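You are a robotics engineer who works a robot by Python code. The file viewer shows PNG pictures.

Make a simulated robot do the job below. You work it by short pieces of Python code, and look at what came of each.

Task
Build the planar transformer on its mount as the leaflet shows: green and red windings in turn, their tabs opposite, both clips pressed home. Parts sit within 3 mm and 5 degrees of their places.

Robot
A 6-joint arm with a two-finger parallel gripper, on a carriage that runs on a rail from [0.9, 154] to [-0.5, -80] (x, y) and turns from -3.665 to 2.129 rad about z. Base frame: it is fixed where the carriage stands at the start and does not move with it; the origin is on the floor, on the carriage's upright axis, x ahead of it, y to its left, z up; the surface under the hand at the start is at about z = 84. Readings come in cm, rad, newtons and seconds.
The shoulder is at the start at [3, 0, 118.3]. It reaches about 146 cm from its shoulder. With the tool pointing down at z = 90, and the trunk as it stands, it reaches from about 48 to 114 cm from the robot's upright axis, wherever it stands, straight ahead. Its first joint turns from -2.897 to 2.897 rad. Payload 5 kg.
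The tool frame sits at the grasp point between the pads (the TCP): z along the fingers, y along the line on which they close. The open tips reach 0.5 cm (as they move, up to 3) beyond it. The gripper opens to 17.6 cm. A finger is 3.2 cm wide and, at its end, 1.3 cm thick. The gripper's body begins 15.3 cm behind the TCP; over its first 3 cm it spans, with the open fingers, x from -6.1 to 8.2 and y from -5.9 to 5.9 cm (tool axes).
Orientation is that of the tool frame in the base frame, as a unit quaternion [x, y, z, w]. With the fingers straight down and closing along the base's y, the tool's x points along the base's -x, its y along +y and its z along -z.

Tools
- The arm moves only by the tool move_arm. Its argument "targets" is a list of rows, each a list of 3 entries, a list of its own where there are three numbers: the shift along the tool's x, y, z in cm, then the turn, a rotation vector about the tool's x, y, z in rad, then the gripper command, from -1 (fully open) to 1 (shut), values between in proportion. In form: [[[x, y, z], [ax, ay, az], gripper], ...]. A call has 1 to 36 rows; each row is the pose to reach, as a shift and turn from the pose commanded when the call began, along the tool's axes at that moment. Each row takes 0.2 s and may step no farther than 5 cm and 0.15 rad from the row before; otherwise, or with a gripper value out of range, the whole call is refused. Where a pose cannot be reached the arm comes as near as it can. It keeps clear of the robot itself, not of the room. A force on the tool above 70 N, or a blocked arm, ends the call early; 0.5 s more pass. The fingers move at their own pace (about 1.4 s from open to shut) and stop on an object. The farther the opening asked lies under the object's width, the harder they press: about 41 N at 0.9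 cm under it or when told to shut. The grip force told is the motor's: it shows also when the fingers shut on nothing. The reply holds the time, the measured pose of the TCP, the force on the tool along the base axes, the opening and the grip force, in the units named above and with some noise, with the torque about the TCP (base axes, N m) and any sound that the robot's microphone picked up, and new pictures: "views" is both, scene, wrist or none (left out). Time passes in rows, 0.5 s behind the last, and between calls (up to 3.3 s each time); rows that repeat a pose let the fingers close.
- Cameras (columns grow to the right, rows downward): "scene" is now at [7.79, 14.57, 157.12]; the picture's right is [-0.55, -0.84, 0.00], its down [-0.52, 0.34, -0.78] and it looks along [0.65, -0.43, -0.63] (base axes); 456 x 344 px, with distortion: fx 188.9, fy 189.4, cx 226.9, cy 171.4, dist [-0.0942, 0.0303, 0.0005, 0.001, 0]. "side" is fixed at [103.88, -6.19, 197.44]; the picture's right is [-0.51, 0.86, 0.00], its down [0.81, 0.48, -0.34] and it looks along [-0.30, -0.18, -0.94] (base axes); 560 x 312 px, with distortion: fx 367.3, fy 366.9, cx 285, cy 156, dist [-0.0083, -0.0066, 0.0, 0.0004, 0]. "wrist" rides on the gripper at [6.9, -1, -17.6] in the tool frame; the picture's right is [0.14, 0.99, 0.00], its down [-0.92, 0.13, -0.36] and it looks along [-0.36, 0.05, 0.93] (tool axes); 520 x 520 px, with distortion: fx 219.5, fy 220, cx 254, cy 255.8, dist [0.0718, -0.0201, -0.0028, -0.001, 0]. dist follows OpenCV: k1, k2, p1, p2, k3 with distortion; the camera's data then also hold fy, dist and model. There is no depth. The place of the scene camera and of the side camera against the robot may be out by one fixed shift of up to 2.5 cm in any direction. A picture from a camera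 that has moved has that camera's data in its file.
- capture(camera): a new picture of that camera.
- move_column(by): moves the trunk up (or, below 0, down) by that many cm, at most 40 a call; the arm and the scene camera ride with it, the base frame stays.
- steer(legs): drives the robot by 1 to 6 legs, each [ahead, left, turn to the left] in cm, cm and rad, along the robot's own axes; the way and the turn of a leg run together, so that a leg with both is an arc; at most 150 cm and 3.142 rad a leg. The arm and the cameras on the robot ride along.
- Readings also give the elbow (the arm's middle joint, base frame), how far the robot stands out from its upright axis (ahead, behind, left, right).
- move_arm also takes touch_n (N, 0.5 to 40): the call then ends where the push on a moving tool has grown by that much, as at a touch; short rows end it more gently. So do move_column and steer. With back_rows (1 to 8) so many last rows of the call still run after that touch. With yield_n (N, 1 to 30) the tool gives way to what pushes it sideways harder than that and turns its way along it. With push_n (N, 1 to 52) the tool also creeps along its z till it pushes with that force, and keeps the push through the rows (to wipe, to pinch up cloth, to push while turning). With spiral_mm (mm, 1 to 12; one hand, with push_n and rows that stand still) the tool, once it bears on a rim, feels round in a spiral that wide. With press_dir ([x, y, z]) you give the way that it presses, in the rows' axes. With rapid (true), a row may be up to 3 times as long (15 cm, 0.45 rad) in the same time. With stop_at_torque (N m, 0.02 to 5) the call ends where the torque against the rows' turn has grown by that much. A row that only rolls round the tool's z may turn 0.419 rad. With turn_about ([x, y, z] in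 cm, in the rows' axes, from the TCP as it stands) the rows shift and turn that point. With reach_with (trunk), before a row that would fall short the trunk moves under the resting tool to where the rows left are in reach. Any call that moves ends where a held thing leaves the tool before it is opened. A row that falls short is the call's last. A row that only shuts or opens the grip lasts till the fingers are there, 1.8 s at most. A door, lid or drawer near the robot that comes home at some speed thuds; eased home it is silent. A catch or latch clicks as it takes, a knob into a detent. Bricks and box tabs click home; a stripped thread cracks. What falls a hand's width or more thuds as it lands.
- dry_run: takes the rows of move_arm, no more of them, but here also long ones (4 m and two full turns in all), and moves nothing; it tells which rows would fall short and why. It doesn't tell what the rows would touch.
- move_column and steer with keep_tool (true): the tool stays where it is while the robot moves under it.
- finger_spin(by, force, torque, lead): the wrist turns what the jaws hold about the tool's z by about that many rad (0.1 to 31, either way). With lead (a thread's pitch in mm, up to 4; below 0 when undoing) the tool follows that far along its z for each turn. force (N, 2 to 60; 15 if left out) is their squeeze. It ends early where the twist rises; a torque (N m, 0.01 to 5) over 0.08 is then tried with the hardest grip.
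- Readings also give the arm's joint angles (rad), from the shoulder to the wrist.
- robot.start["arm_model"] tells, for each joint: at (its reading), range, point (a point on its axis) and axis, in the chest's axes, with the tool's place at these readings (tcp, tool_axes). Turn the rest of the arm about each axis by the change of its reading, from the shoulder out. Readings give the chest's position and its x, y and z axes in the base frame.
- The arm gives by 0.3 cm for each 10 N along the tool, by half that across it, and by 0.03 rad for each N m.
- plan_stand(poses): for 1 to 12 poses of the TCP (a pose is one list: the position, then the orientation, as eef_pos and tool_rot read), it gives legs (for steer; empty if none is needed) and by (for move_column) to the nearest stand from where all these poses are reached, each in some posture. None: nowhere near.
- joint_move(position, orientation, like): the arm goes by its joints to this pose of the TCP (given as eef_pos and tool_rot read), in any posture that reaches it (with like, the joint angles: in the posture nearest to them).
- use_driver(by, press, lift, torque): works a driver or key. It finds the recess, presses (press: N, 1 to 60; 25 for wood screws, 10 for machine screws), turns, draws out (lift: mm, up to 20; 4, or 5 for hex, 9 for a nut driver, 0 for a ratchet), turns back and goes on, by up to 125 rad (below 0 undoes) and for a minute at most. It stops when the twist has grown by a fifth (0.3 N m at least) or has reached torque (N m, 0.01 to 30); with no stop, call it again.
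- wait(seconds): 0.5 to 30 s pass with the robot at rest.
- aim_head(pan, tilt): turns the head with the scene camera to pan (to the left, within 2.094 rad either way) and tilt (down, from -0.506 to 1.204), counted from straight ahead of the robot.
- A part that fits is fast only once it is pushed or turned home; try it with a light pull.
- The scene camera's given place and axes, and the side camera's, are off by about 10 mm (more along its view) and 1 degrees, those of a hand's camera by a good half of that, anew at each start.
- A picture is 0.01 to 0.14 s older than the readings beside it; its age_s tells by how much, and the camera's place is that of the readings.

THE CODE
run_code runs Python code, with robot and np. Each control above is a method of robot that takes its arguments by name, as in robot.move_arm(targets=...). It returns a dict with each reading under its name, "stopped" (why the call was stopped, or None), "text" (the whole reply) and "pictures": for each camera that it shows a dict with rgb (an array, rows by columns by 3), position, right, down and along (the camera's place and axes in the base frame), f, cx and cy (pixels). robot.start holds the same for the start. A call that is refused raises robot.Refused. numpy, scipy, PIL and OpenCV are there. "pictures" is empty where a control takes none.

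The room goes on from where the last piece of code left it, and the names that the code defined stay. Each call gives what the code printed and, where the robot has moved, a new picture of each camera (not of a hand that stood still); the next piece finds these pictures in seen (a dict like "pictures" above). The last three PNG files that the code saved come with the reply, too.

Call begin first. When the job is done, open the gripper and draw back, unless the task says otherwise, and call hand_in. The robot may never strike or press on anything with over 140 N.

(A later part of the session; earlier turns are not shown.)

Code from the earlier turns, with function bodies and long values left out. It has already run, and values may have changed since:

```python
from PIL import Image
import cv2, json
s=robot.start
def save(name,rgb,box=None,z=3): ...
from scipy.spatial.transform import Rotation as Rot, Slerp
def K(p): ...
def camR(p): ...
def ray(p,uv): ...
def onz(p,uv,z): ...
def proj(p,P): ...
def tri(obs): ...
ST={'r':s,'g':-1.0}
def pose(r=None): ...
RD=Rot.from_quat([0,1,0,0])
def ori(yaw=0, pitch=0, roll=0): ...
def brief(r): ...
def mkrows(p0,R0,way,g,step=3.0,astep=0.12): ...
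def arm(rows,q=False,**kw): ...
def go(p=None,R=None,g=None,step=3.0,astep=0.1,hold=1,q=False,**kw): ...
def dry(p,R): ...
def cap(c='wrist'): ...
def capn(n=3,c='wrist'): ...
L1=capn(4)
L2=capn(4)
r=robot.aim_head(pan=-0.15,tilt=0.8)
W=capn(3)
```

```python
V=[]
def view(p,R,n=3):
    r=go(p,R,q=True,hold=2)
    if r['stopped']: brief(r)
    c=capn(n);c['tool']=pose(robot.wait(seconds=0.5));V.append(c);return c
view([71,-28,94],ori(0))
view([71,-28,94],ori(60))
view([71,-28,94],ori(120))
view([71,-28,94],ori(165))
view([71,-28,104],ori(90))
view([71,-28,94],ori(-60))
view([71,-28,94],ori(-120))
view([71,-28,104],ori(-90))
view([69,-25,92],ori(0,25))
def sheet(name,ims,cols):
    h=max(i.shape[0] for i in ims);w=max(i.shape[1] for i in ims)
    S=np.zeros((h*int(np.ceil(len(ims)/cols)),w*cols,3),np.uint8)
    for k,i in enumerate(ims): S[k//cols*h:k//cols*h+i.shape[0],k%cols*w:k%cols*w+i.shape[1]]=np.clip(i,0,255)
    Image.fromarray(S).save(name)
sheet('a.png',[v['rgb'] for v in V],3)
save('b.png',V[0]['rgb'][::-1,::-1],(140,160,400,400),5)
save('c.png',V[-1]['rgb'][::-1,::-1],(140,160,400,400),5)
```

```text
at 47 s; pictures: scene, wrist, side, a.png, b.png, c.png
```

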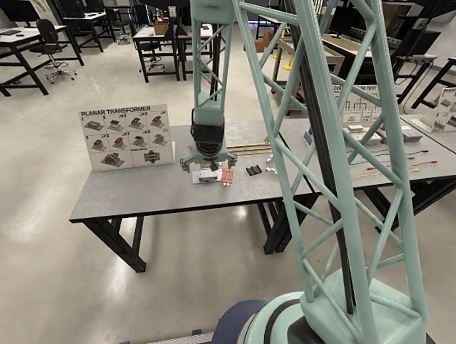

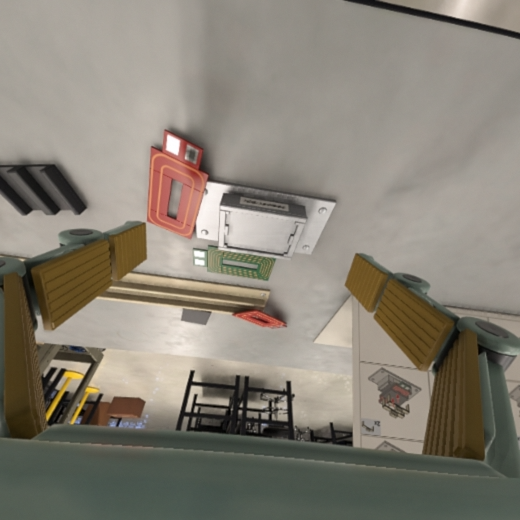

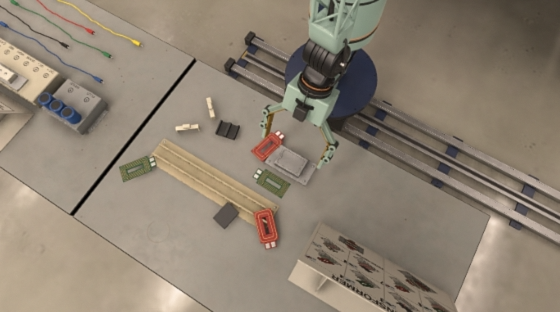

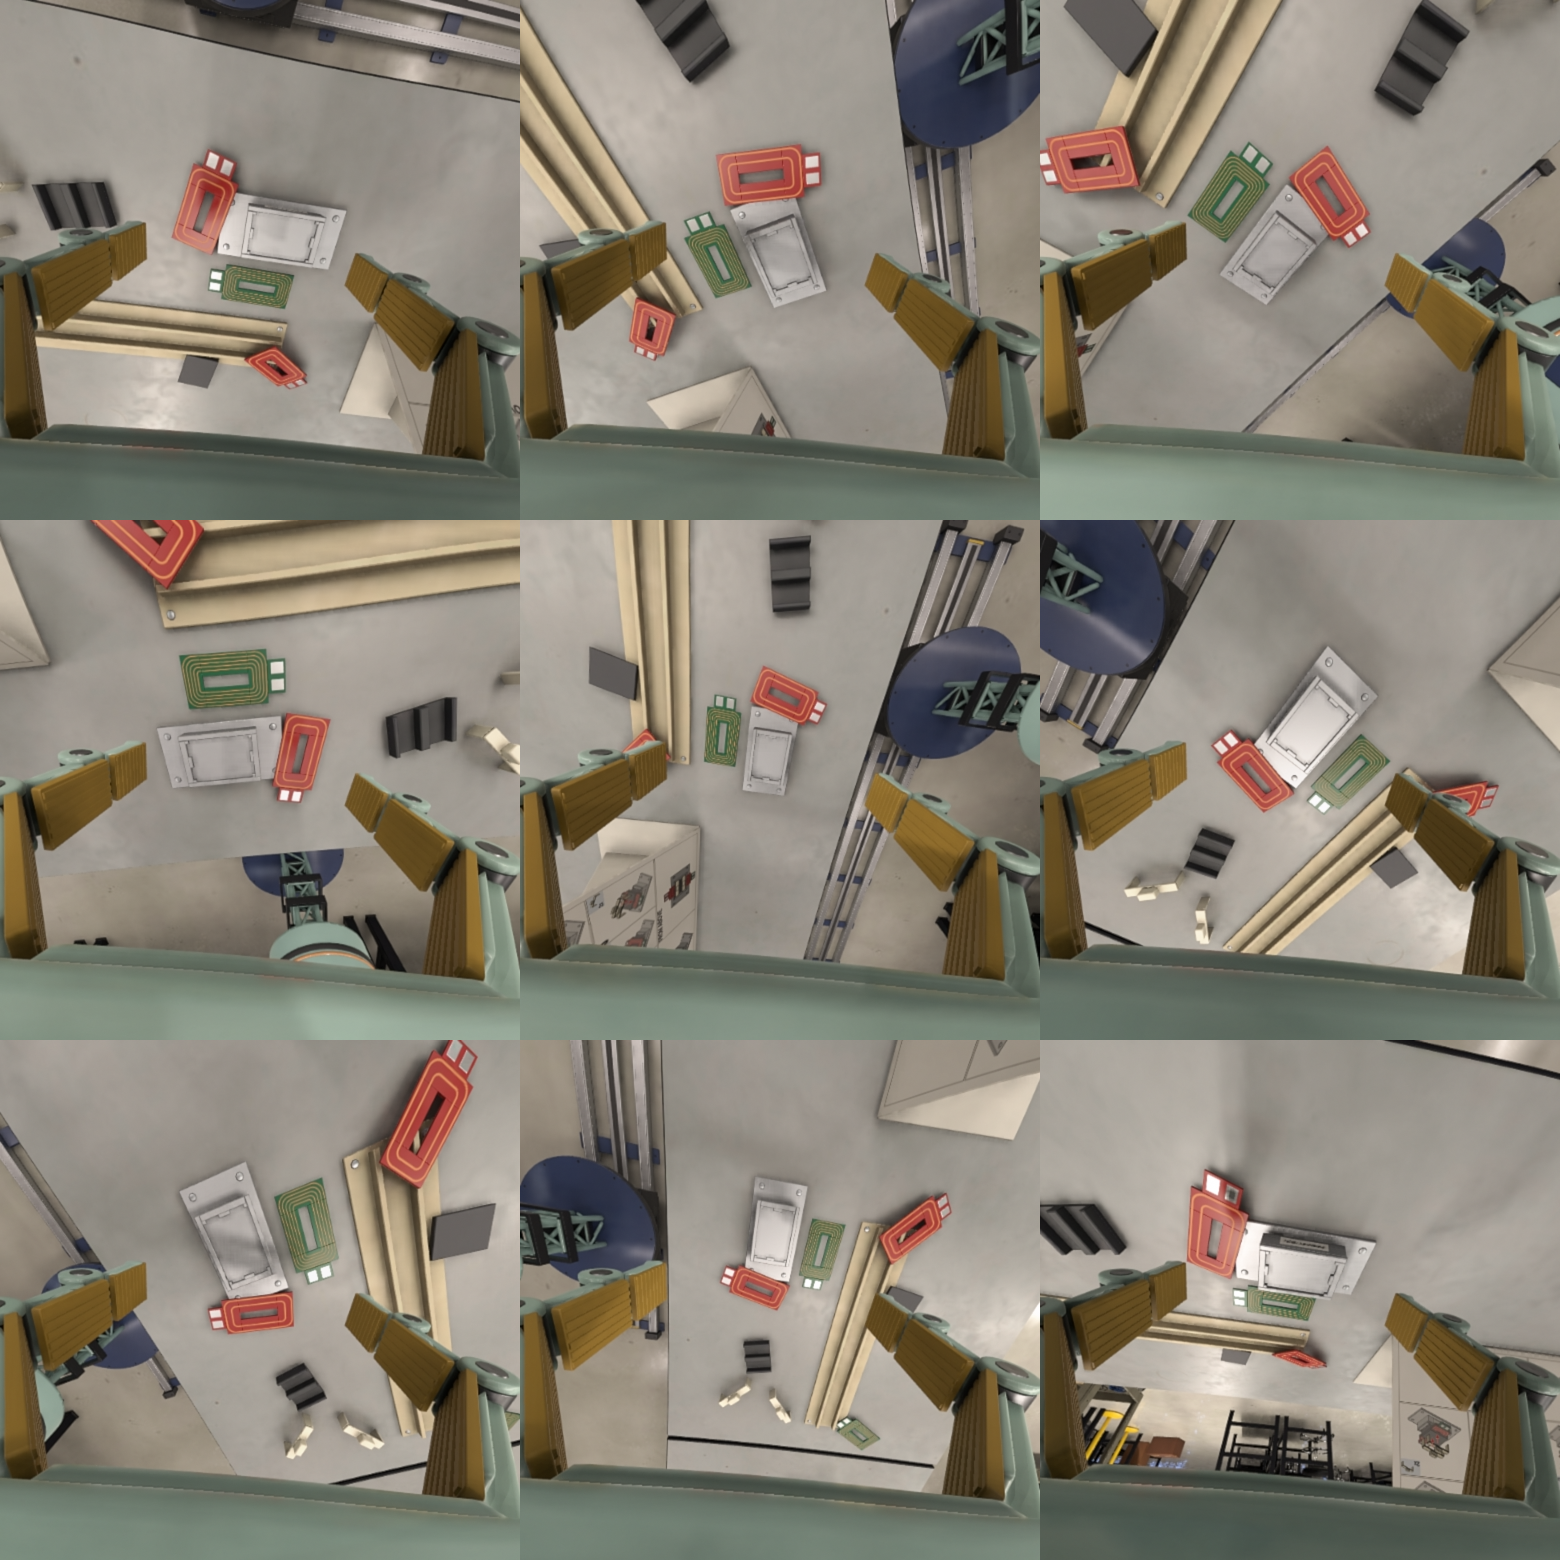

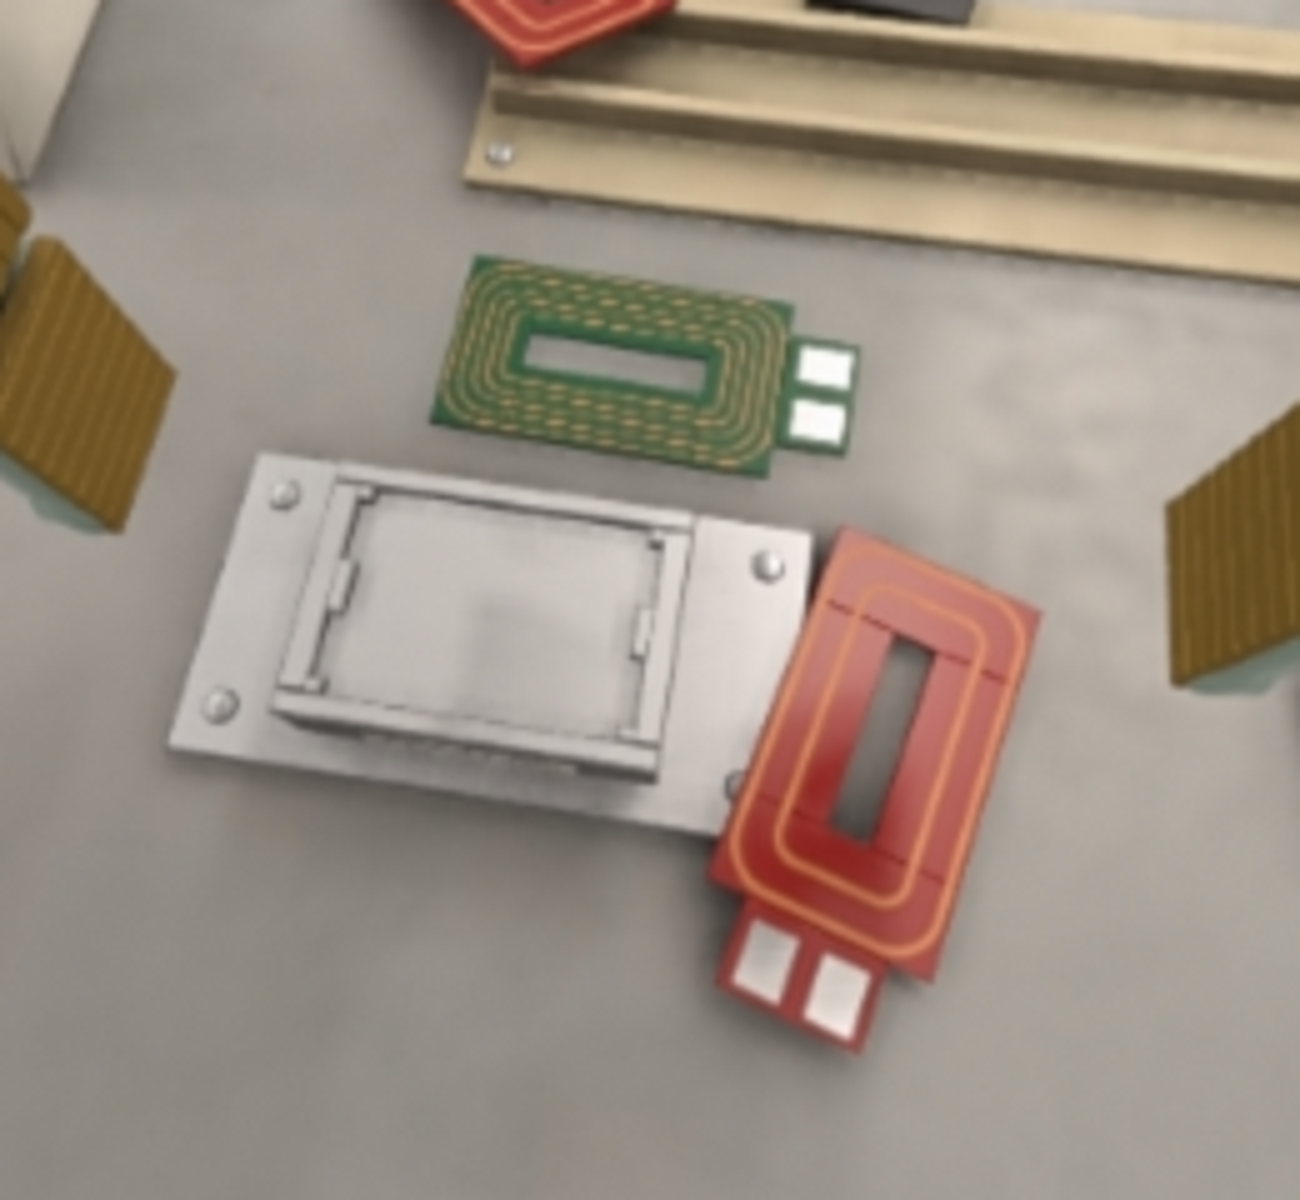

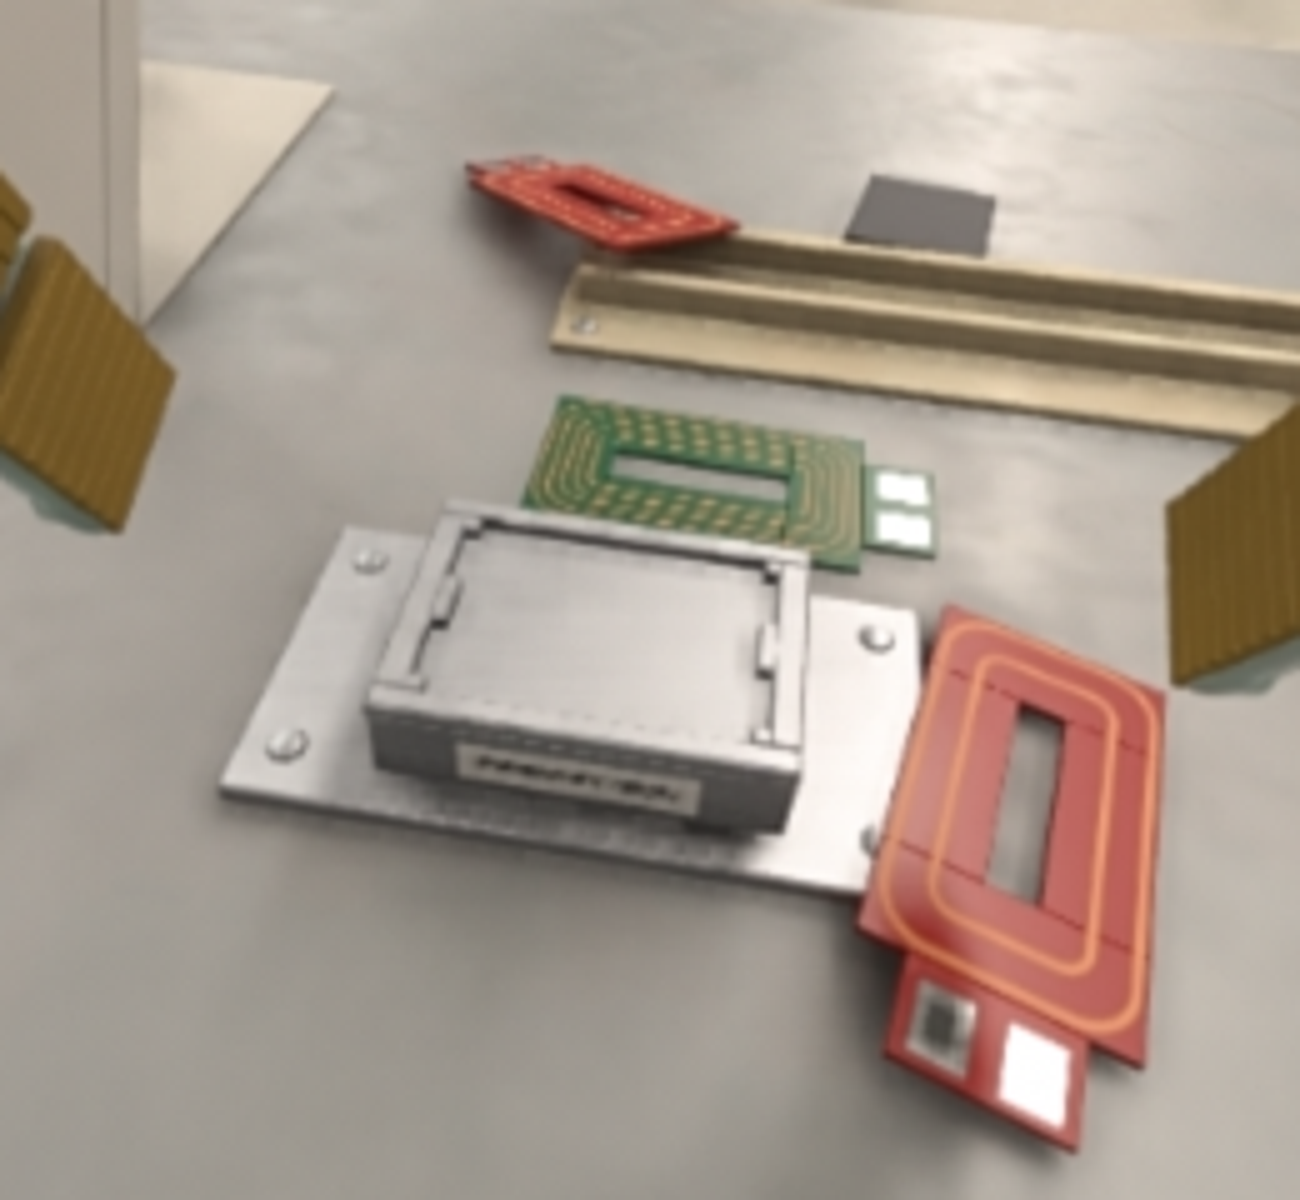

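```python
from scipy import ndimage as ndi, optimize as opt
def f0(uv): return (519.5-(140+uv[0]/5)+0.0, 519.5-(160+uv[1]/5)+0.0)
pts0={'g1':(826,368),'g2':(817,421),'r1':(766,962),'r2':(838,997)}
X0={k:onz(V[0],f0(v),84.3)[0] for k,v in pts0.items()}
print(X0)
def padc(v,X):
    uv=proj(v,X)[0];im=v['rgb']
    mn=im.min(2); sat=im.max(2)-im.min(2)
    x,y=int(round(uv[0])),int(round(uv[1]))
    sub=mn[y-22:y+23,x-22:x+23]
    lab,n=ndi.label((sub>165)&(sat[y-22:y+23,x-22:x+23]<45))
    best=None
    for i in range(1,n+1):
        m=lab==i
        if m.sum()<15 or m.sum()>300 or m[0].any() or m[-1].any() or m[:,0].any() or m[:,-1].any(): continue
        c=np.array(ndi.center_of_mass(m))[::-1]
        d=np.linalg.norm(c-22)
        if best is None or d<best[0]: best=(d,c+[x-22,y-22],m.sum())
    return best
for i,v in enumerate(V):
    print(i,[ (k,None if (b:=padc(v,X)) is None else (round(b[0],1),b[1],b[2])) for k,X in X0.items()])
```

```text
{'g1': array([ 79.829, -32.395,  84.3  ]), 'g2': array([ 78.152, -32.276,  84.3  ]), 'r1': array([ 64.344, -32.121,  84.3  ]), 'r2': array([ 63.871, -33.778,  84.3  ])}
0 [('g1', (np.float64(0.1), array([214.149, 286.014]), np.int64(74))), ('g2', (np.float64(0.3), array([215.818, 275.195]), np.int64(77))), ('r1', (np.float64(1.5), array([226.185, 165.543]), np.int64(81))), ('r2', (np.float64(0.1), array([212.123, 160.   ]), np.int64(122)))]
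1 [('g1', (np.float64(3.7), array([172.556, 224.457]), np.int64(81))), ('g2', (np.float64(3.5), array([185.165, 220.025]), np.int64(79))), ('r1', (np.float64(4.0), array([292.241, 177.926]), np.int64(108))), ('r2', (np.float64(4.6), array([291.54 , 161.331]), np.int64(124)))]
2 [('g1', (np.float64(6.1), array([209.815, 153.157]), np.int64(108))), ('g2', (np.float64(3.8), array([223.17 , 161.925]), np.int64(53))), ('r1', (np.float64(5.0), array([310.053, 238.066]), np.int64(76))), ('r2', (np.float64(5.4), array([321.46, 230.  ]), np.int64(87)))]
3 [('g1', (np.float64(7.4), array([276.577, 147.077]), np.int64(130))), ('g2', (np.float64(6.5), array([277.5, 164. ]), np.int64(124))), ('r1', (np.float64(6.3), array([283.921, 274.737]), np.int64(76))), ('r2', (np.float64(6.1), array([295.943, 276.   ]), np.int64(70)))]
4 [('g1', (np.float64(4.5), array([199.125, 180.25 ]), np.int64(40))), ('g2', (np.float64(3.0), array([210.053, 180.632]), np.int64(19))), ('r1', (np.float64(5.0), array([294.543, 196.652]), np.int64(46))), ('r2', (np.float64(5.2), array([299.145, 186.418]), np.int64(55)))]
5 [('g1', (np.float64(3.5), array([283.584, 286.843]), np.int64(89))), ('g2', (np.float64(3.5), array([274.939, 280.153]), np.int64(98))), ('r1', (np.float64(4.5), array([190.396, 219.242]), np.int64(91))), ('r2', (np.float64(3.3), array([180.357, 226.964]), np.int64(84)))]
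6 [('g1', (np.float64(5.9), array([325.404, 231.248]), np.int64(109))), ('g2', (np.float64(5.5), array([312.51 , 235.833]), np.int64(102))), ('r1', (np.float64(5.4), array([214.864, 273.364]), np.int64(66))), ('r2', (np.float64(5.0), array([217.362, 284.086]), np.int64(58)))]
7 [('g1', (np.float64(4.2), array([296.759, 244.293]), np.int64(58))), ('g2', (np.float64(4.8), array([287.482, 242.714]), np.int64(56))), ('r1', (np.float64(4.6), array([209.022, 231.783]), np.int64(46))), ('r2', (np.float64(5.1), array([205.625, 240.4  ]), np.int64(40)))]
8 [('g1', None), ('g2', None), ('r1', None), ('r2', (np.float64(2.4), array([172.519, 144.365]), np.int64(208)))]
at 47 s; pictures: none, as the robot has not moved
```

```python
HE=np.zeros(6)
def cor(p,h=None):
    h=HE if h is None else h
    q=dict(p);R=camR(p);u,_,vt=np.linalg.svd(R);R=u@vt
    q['position']=np.asarray(p['position'])+R@h[:3]
    R=R@Rot.from_rotvec(h[3:6]).as_matrix()
    q['right'],q['down'],q['along']=R.T
    return q
obs=[]
for i,v in enumerate(V):
    for j,(k,X) in enumerate(X0.items()):
        b=padc(v,X)
        if b is not None and (i,k) not in[(0,'r1'),(2,'g2'),(4,'g2')]: obs.append((i,j,b[1]))
def res(x):
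    C=[cor(v,x[:6]) for v in V];X=x[6:].reshape(-1,3)
    return np.concatenate([proj(C[i],X[j])[0]-uv for i,j,uv in obs])
o=opt.least_squares(res,np.r_[np.zeros(6),np.concatenate(list(X0.values()))],loss='soft_l1',f_scale=0.3)
print(o.x[:6],o.x[6:].reshape(-1,3),np.std(o.fun));HE=o.x[:6].copy()
def ortho(p,c,z,half=(8,8),res=0.02,Rp=None):
    # top view: image up = +x, image right = -y
    nx,ny=int(2*half[0]/res),int(2*half[1]/res)
    a=half[0]-(np.arange(nx)+.5)*res;b=half[1]-(np.arange(ny)+.5)*res
    A,B=np.meshgrid(a,b,indexing='ij')
    L=np.stack([A.ravel(),B.ravel(),np.zeros(A.size)],1)
    if Rp is not None: L=Rp.apply(L)
    P=L+[c[0],c[1],z]
    cc=(P-p['position'])@camR(p);x=cc[:,0]/cc[:,2];y=cc[:,1]/cc[:,2]
    k1,k2,p1,p2,k3=p['dist'];r2=x*x+y*y;f=1+k1*r2+k2*r2*r2
    u=(x*f+2*p1*x*y+p2*(r2+2*x*x))*p['f']+p['cx'];v=(y*f+p1*(r2+2*y*y)+2*p2*x*y)*p['fy']+p['cy']
    im=cv2.remap(np.asarray(p['rgb'],np.float32),u.reshape(nx,ny).astype(np.float32),v.reshape(nx,ny).astype(np.float32),cv2.INTER_CUBIC)
    return np.ascontiguousarray(np.clip(im,0,255).astype(np.uint8))
def grid(im,c,half,res,st=1.0):
    im=im.copy()
    for x in np.arange(np.ceil((c[0]-half[0])/st)*st,c[0]+half[0],st):
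        r=int((c[0]+half[0]-x)/res);im[max(0,min(r,im.shape[0]-1)),::6]=(0,0,255);cv2.putText(im,'%g'%x,(2,r-2),0,0.4,(0,0,160),1)
    for y in np.arange(np.ceil((c[1]-half[1])/st)*st,c[1]+half[1],st):
        r=int((c[1]+half[1]-y)/res);im[::6,max(0,min(r,im.shape[1]-1))]=(0,0,255);cv2.putText(im,'%g'%y,(r+2,12),0,0.4,(0,0,160),1)
    return im
zg=o.x[8]
im=np.mean([ortho(cor(V[i]),(74,-28),zg,(12,12)) for i in range(8)],0).astype(np.uint8)
Image.fromarray(grid(im,(74,-28),(12,12),0.02)).save('a.png')
```

```text
[-0.156  0.037  0.03  -0.001  0.016  0.027] [[ 79.704 -32.136  84.266]
 [ 78.018 -32.044  84.266]
 [ 64.246 -31.503  84.868]
 [ 63.763 -33.126  84.765]] 0.2573024000292189
at 47 s; pictures: a.png
```

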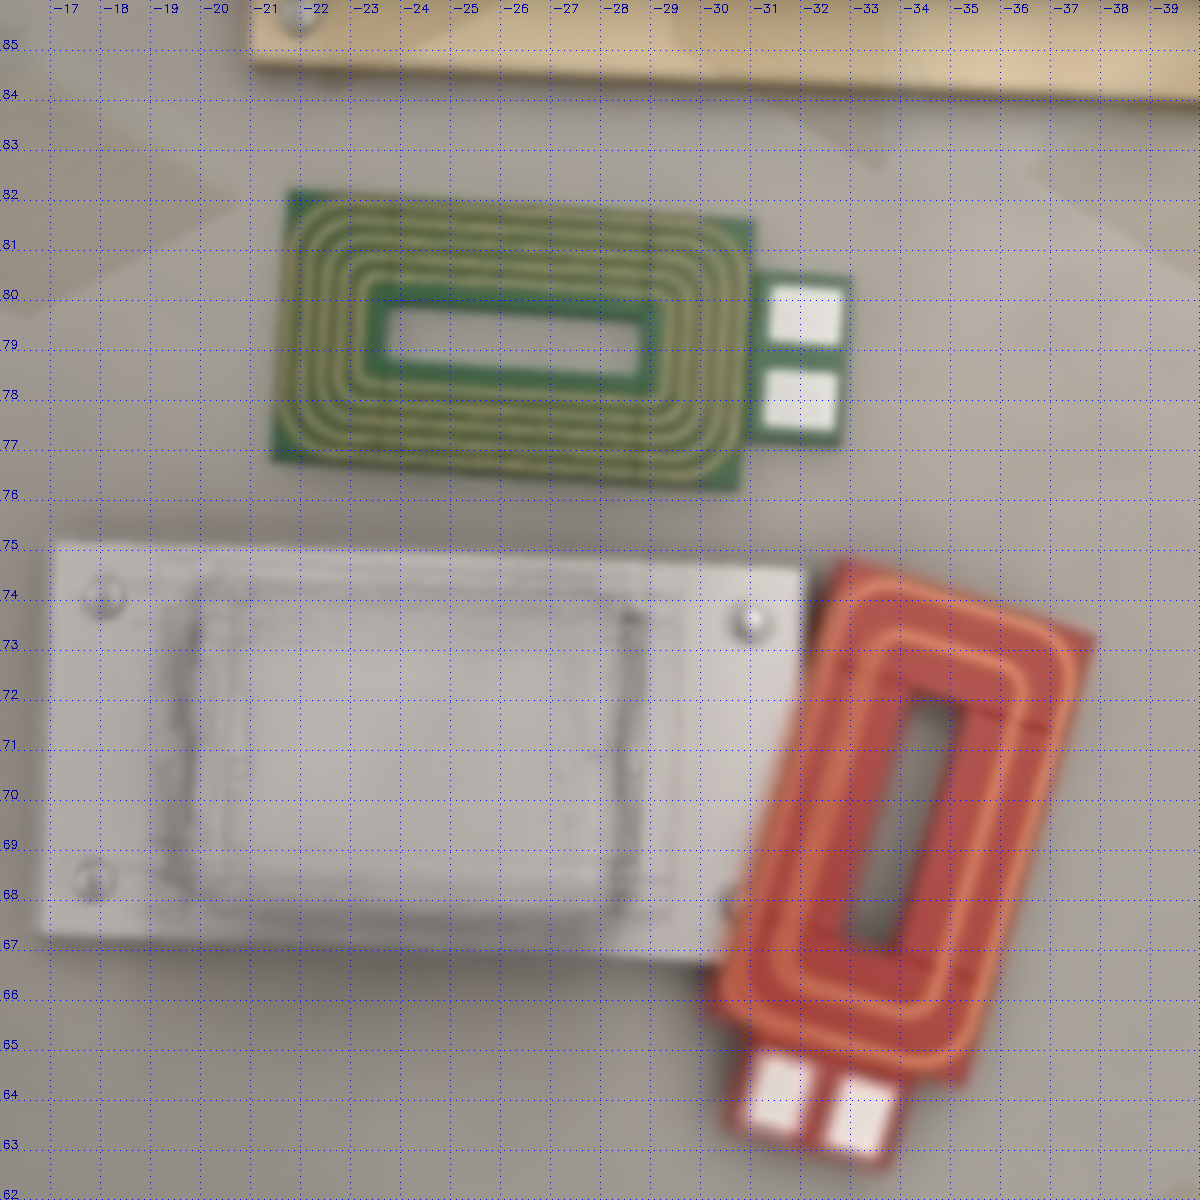

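```python
def gray(im): return im.astype(np.float32).mean(2)
def focus(views,c,half,zs,res=0.04,Rp=None,mask=None):
    out=[]
    for z in zs:
        G=[gray(ortho(cor(v),c,z,half,res,Rp)) for v in views]
        G=[ndi.gaussian_filter(g,1)-ndi.gaussian_filter(g,8) for g in G]
        if mask is not None: G=[g[mask] for g in G]
        G=[g/g.std() for g in G]
        out.append(np.mean(G,0).var())
    return np.array(out)
zs=np.arange(86,88.2,0.1)
for c,h in [((71,-24.5),(3.5,5)),((71,-20.5),(2.5,1)),((71,-28.4),(2.5,1))]:
    f=focus(V,c,h,zs);print(zs[f.argmax()],f)
zt=zs[focus(V,(71,-24.5),(3.5,5),zs).argmax()]
c=(71,-24.5);h=(4,5.5)
im=np.mean([ortho(cor(V[i]),c,zt,h,0.008) for i in (0,1,2,3,5,6,8)],0)
im=np.clip((im-100)*2,0,255).astype(np.uint8)
Image.fromarray(grid(im,c,h,0.008)).save('a.png')
sheet('b.png',[ortho(cor(V[i]),c,zt,h,0.02) for i in range(9)],3)
```

```text
86.99999999999994 [0.177 0.21  0.246 0.281 0.312 0.344 0.387 0.447 0.515 0.57  0.592 0.572 0.515 0.44  0.364 0.301 0.255 0.224 0.203 0.188 0.173 0.158 0.143]
86.99999999999994 [0.183 0.224 0.273 0.331 0.396 0.462 0.525 0.58  0.624 0.655 0.662 0.637 0.583 0.514 0.44  0.37  0.309 0.258 0.214 0.179 0.152 0.136 0.127]
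86.89999999999995 [0.211 0.262 0.317 0.372 0.424 0.472 0.513 0.545 0.567 0.575 0.562 0.529 0.481 0.426 0.37  0.314 0.264 0.224 0.193 0.17  0.151 0.136 0.125]
at 47 s; pictures: a.png, b.png
```

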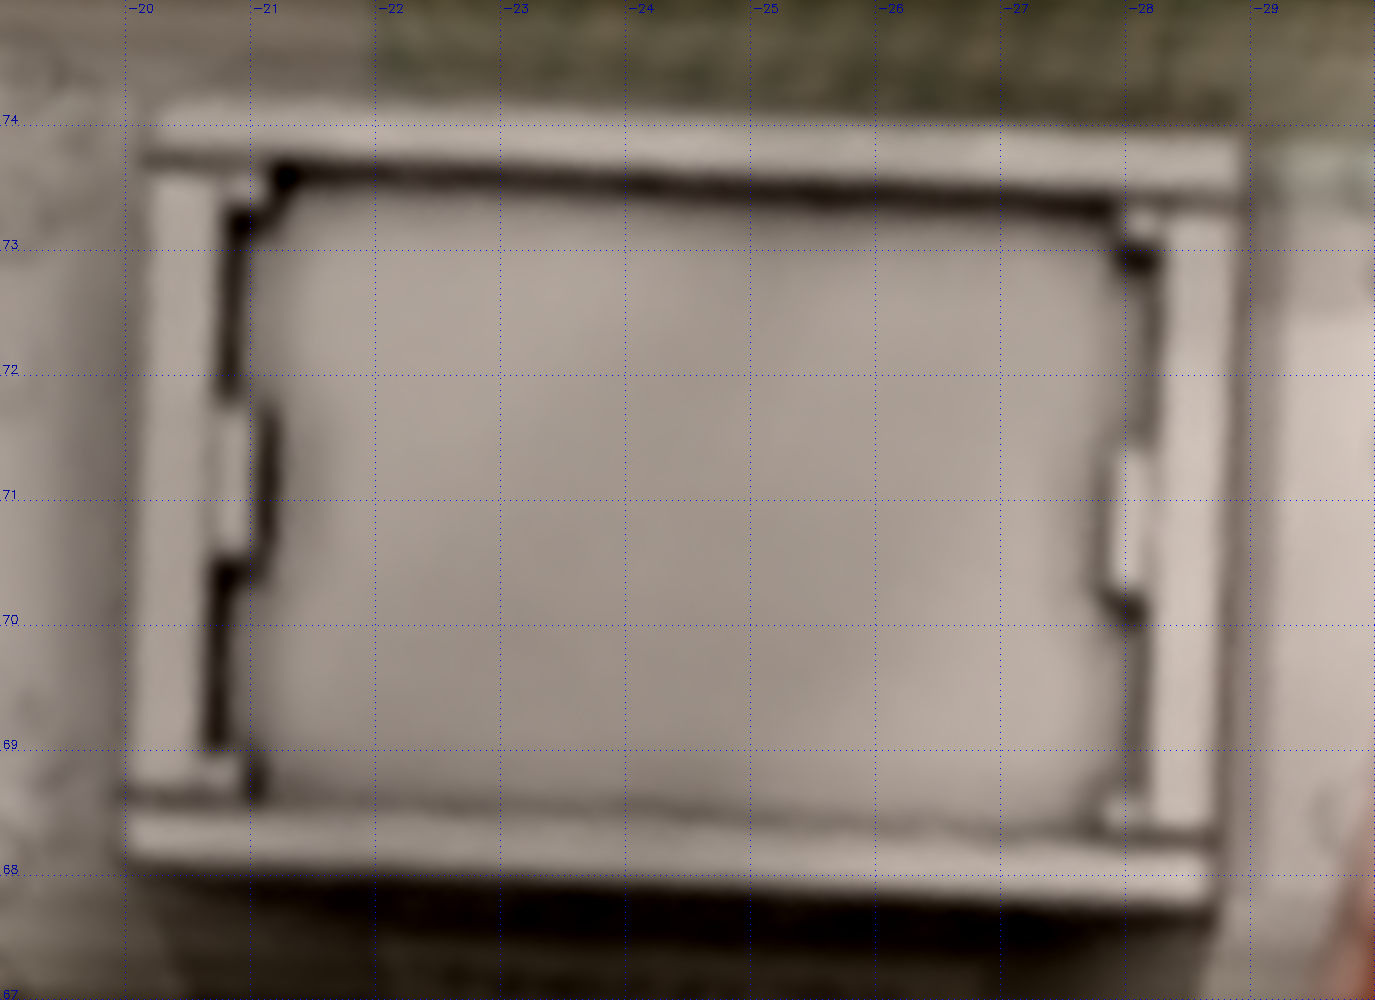

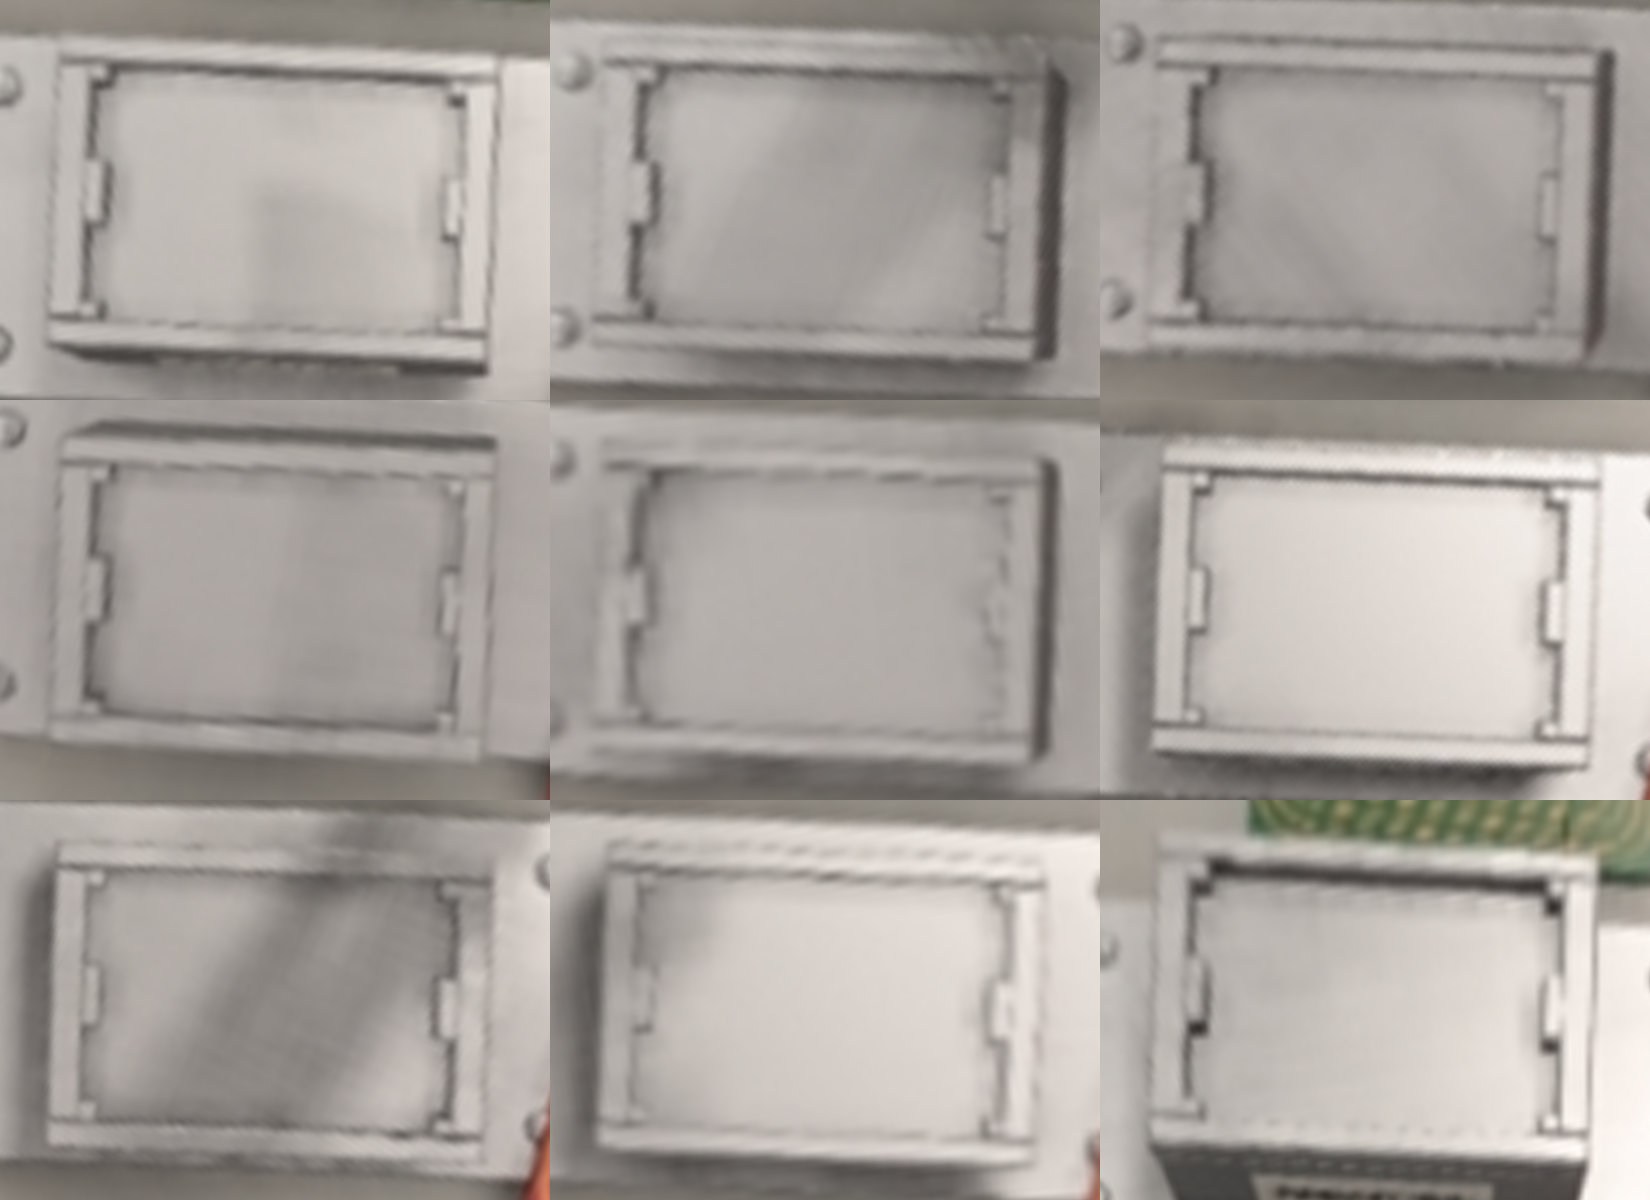

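```python
n0=len(V)
view([71,-50,93],ori(0))
view([72,-52,93],ori(90))
view([72,-52,93],ori(165))
view([72,-54,93],ori(-90))
view([70,-56,92],ori(-30,25))
view([95,-64,93],ori(-30))
view([96,-64,93],ori(60))
view([96,-64,93],ori(150))
view([93,-32,94],ori(140))
view([93,-28,94],ori(80))
view([93,-30,95],ori(0))
view([93,-29,95],ori(-80))
sheet('a.png',[v['rgb'] for v in V[n0:n0+6]],3)
sheet('b.png',[v['rgb'] for v in V[n0+6:]],3)
print(n0,len(V))
```

```text
9 21
at 78 s; pictures: scene, wrist, side, a.png, b.png
```

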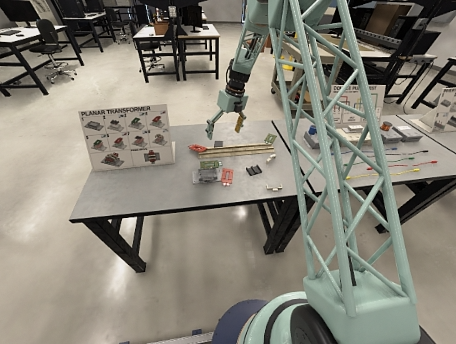

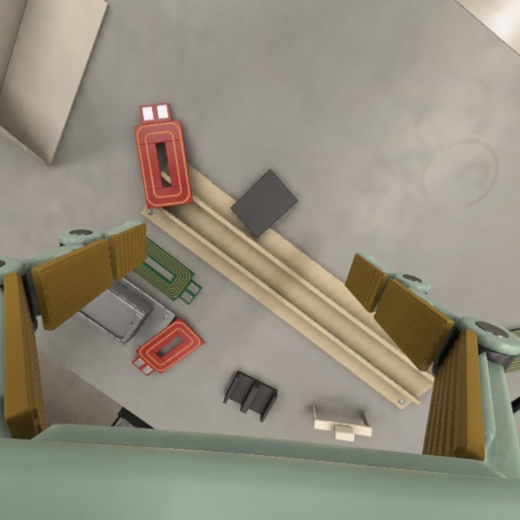

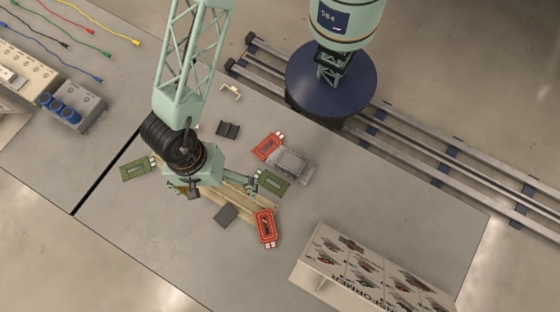

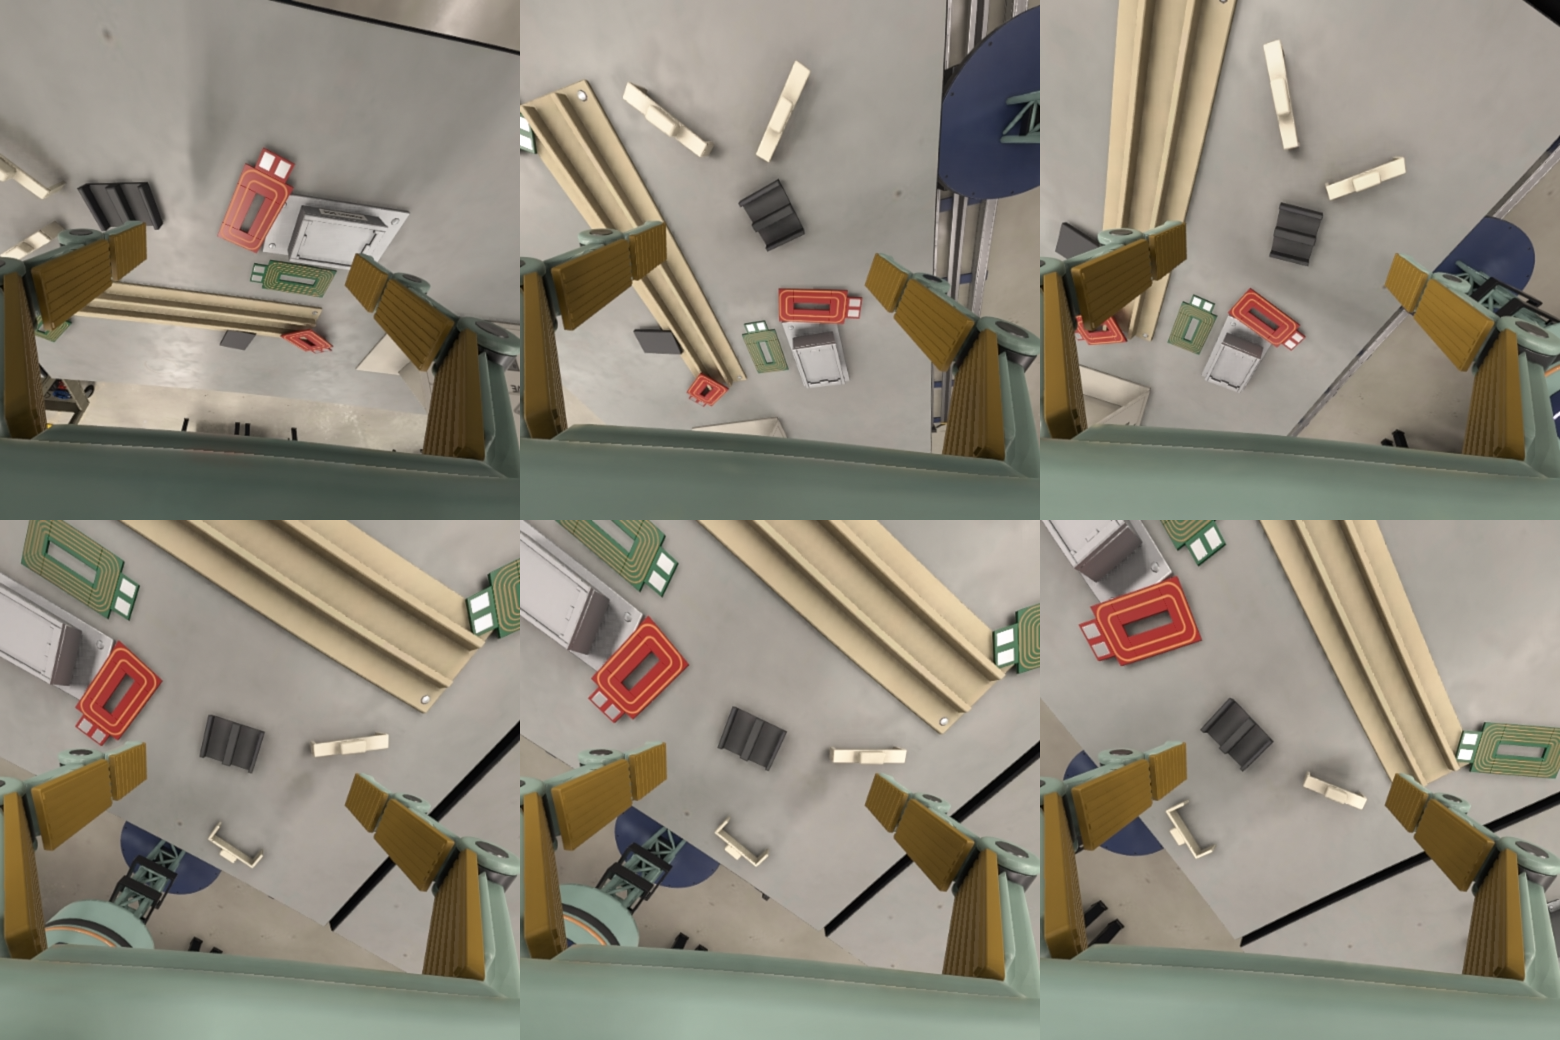

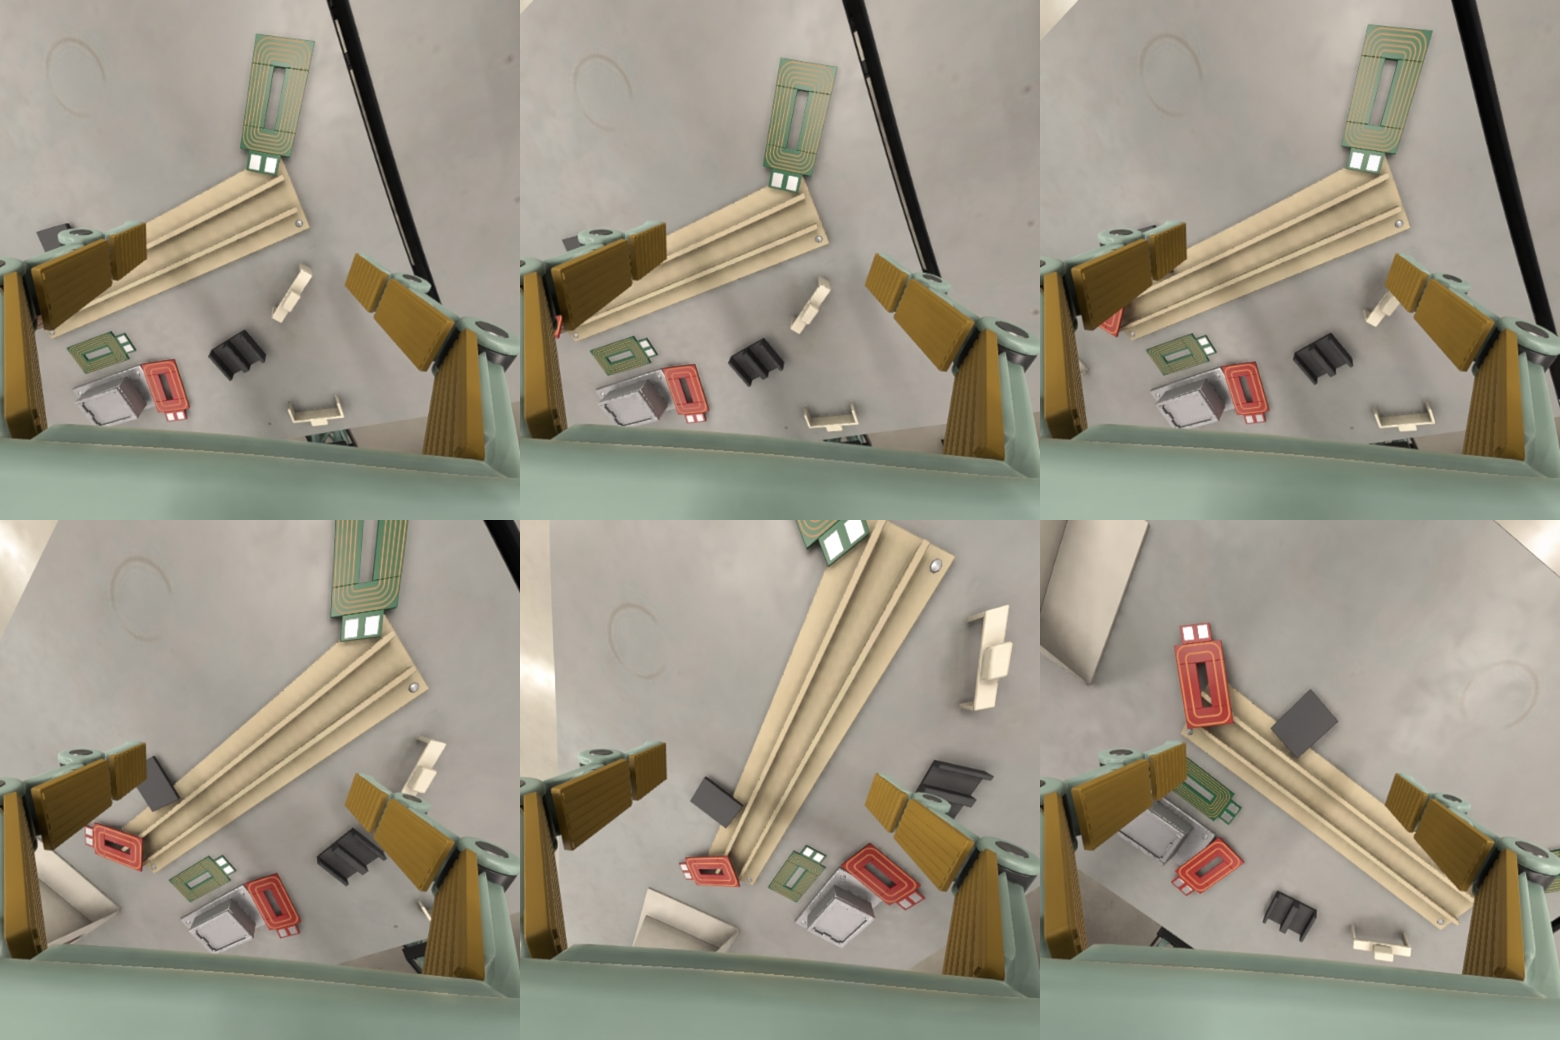

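```python
print(ST['r']['text'])
for i in range(7,len(V)):
    p,R=V[i]['tool'];M=R.as_matrix()
    print(i,p,M[:,2],round(np.degrees(np.arctan2(-M[0,1],M[1,1])),1))
save('a.png',seen['side']['rgb'],(100,60,350,270),5)
```

```text
time: 77.8
eef_pos: [91.43, -35.43, 94.02]
tool_rot: [0.968, 0.233, 0.031, -0.091]
wrist_force: [0.9, 0.4, -0.4]
torque: [-0.05, -0.02, -0.01]
opening: 17.6
finger_force: 0.1
joint angles: [0.017, 0.859, 0.0, 1.511, -2.866, -0.775, -0.689]
elbow: [55.11, -41.12, 157.11]
out of reach, approached as far as the arm can: row 5 (row 5: joint 4 at its end (1 is at the shoulder); short by 0.5 cm and 0.105 rad)
joints allow a turn about the tool's z of: [3.665, -2.269]
trunk travel left (down, up): [-15.0, 20.0]
robot x, y, heading: [-0.04, -40.34, 0.003]
stands out: [99.3, 24.7, 217.4, 62.8]
chest position: [-0.23, -40.28, 118.33]
chest axes: [[1.0, 0.0016, -0.0001], [-0.0016, 1.0, -0.0001], [0.0001, 0.0001, 1.0]]
head pan, tilt: [-0.152, 0.798]
7 [ 71.03 -27.87 103.64] [ 0.003  0.    -1.   ] -89.8
8 [ 68.88 -25.29  92.05] [ 0.425 -0.004 -0.905] -0.0
9 [ 69.66 -33.71  92.51] [ 0.285  0.004 -0.959] 0.1
10 [ 71.39 -46.88  92.73] [ 0.093  0.085 -0.992] 64.7
11 [ 71.4  -49.09  92.78] [ 0.055  0.108 -0.993] 106.5
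12 [ 71.49 -51.8   92.61] [ 0.016  0.132 -0.991] -160.3
13 [ 71.15 -51.94  92.58] [ 0.023  0.125 -0.992] -152.3
14 [ 75.4  -54.23  92.44] [ 0.027  0.147 -0.989] -129.9
15 [ 85.35 -59.01  92.58] [ 0.132  0.119 -0.984] 144.8
16 [ 87.21 -59.91  92.73] [ 0.123  0.129 -0.984] 145.7
17 [ 88.37 -53.29  92.77] [ 0.127  0.129 -0.984] 144.5
18 [ 89.17 -48.17  92.91] [ 0.13   0.136 -0.982] 131.0
19 [ 89.58 -44.79  93.12] [ 0.152  0.127 -0.98 ] 105.0
20 [ 91.41 -35.47  94.  ] [ 0.017  0.192 -0.981] -152.6
at 78 s; pictures: a.png
```

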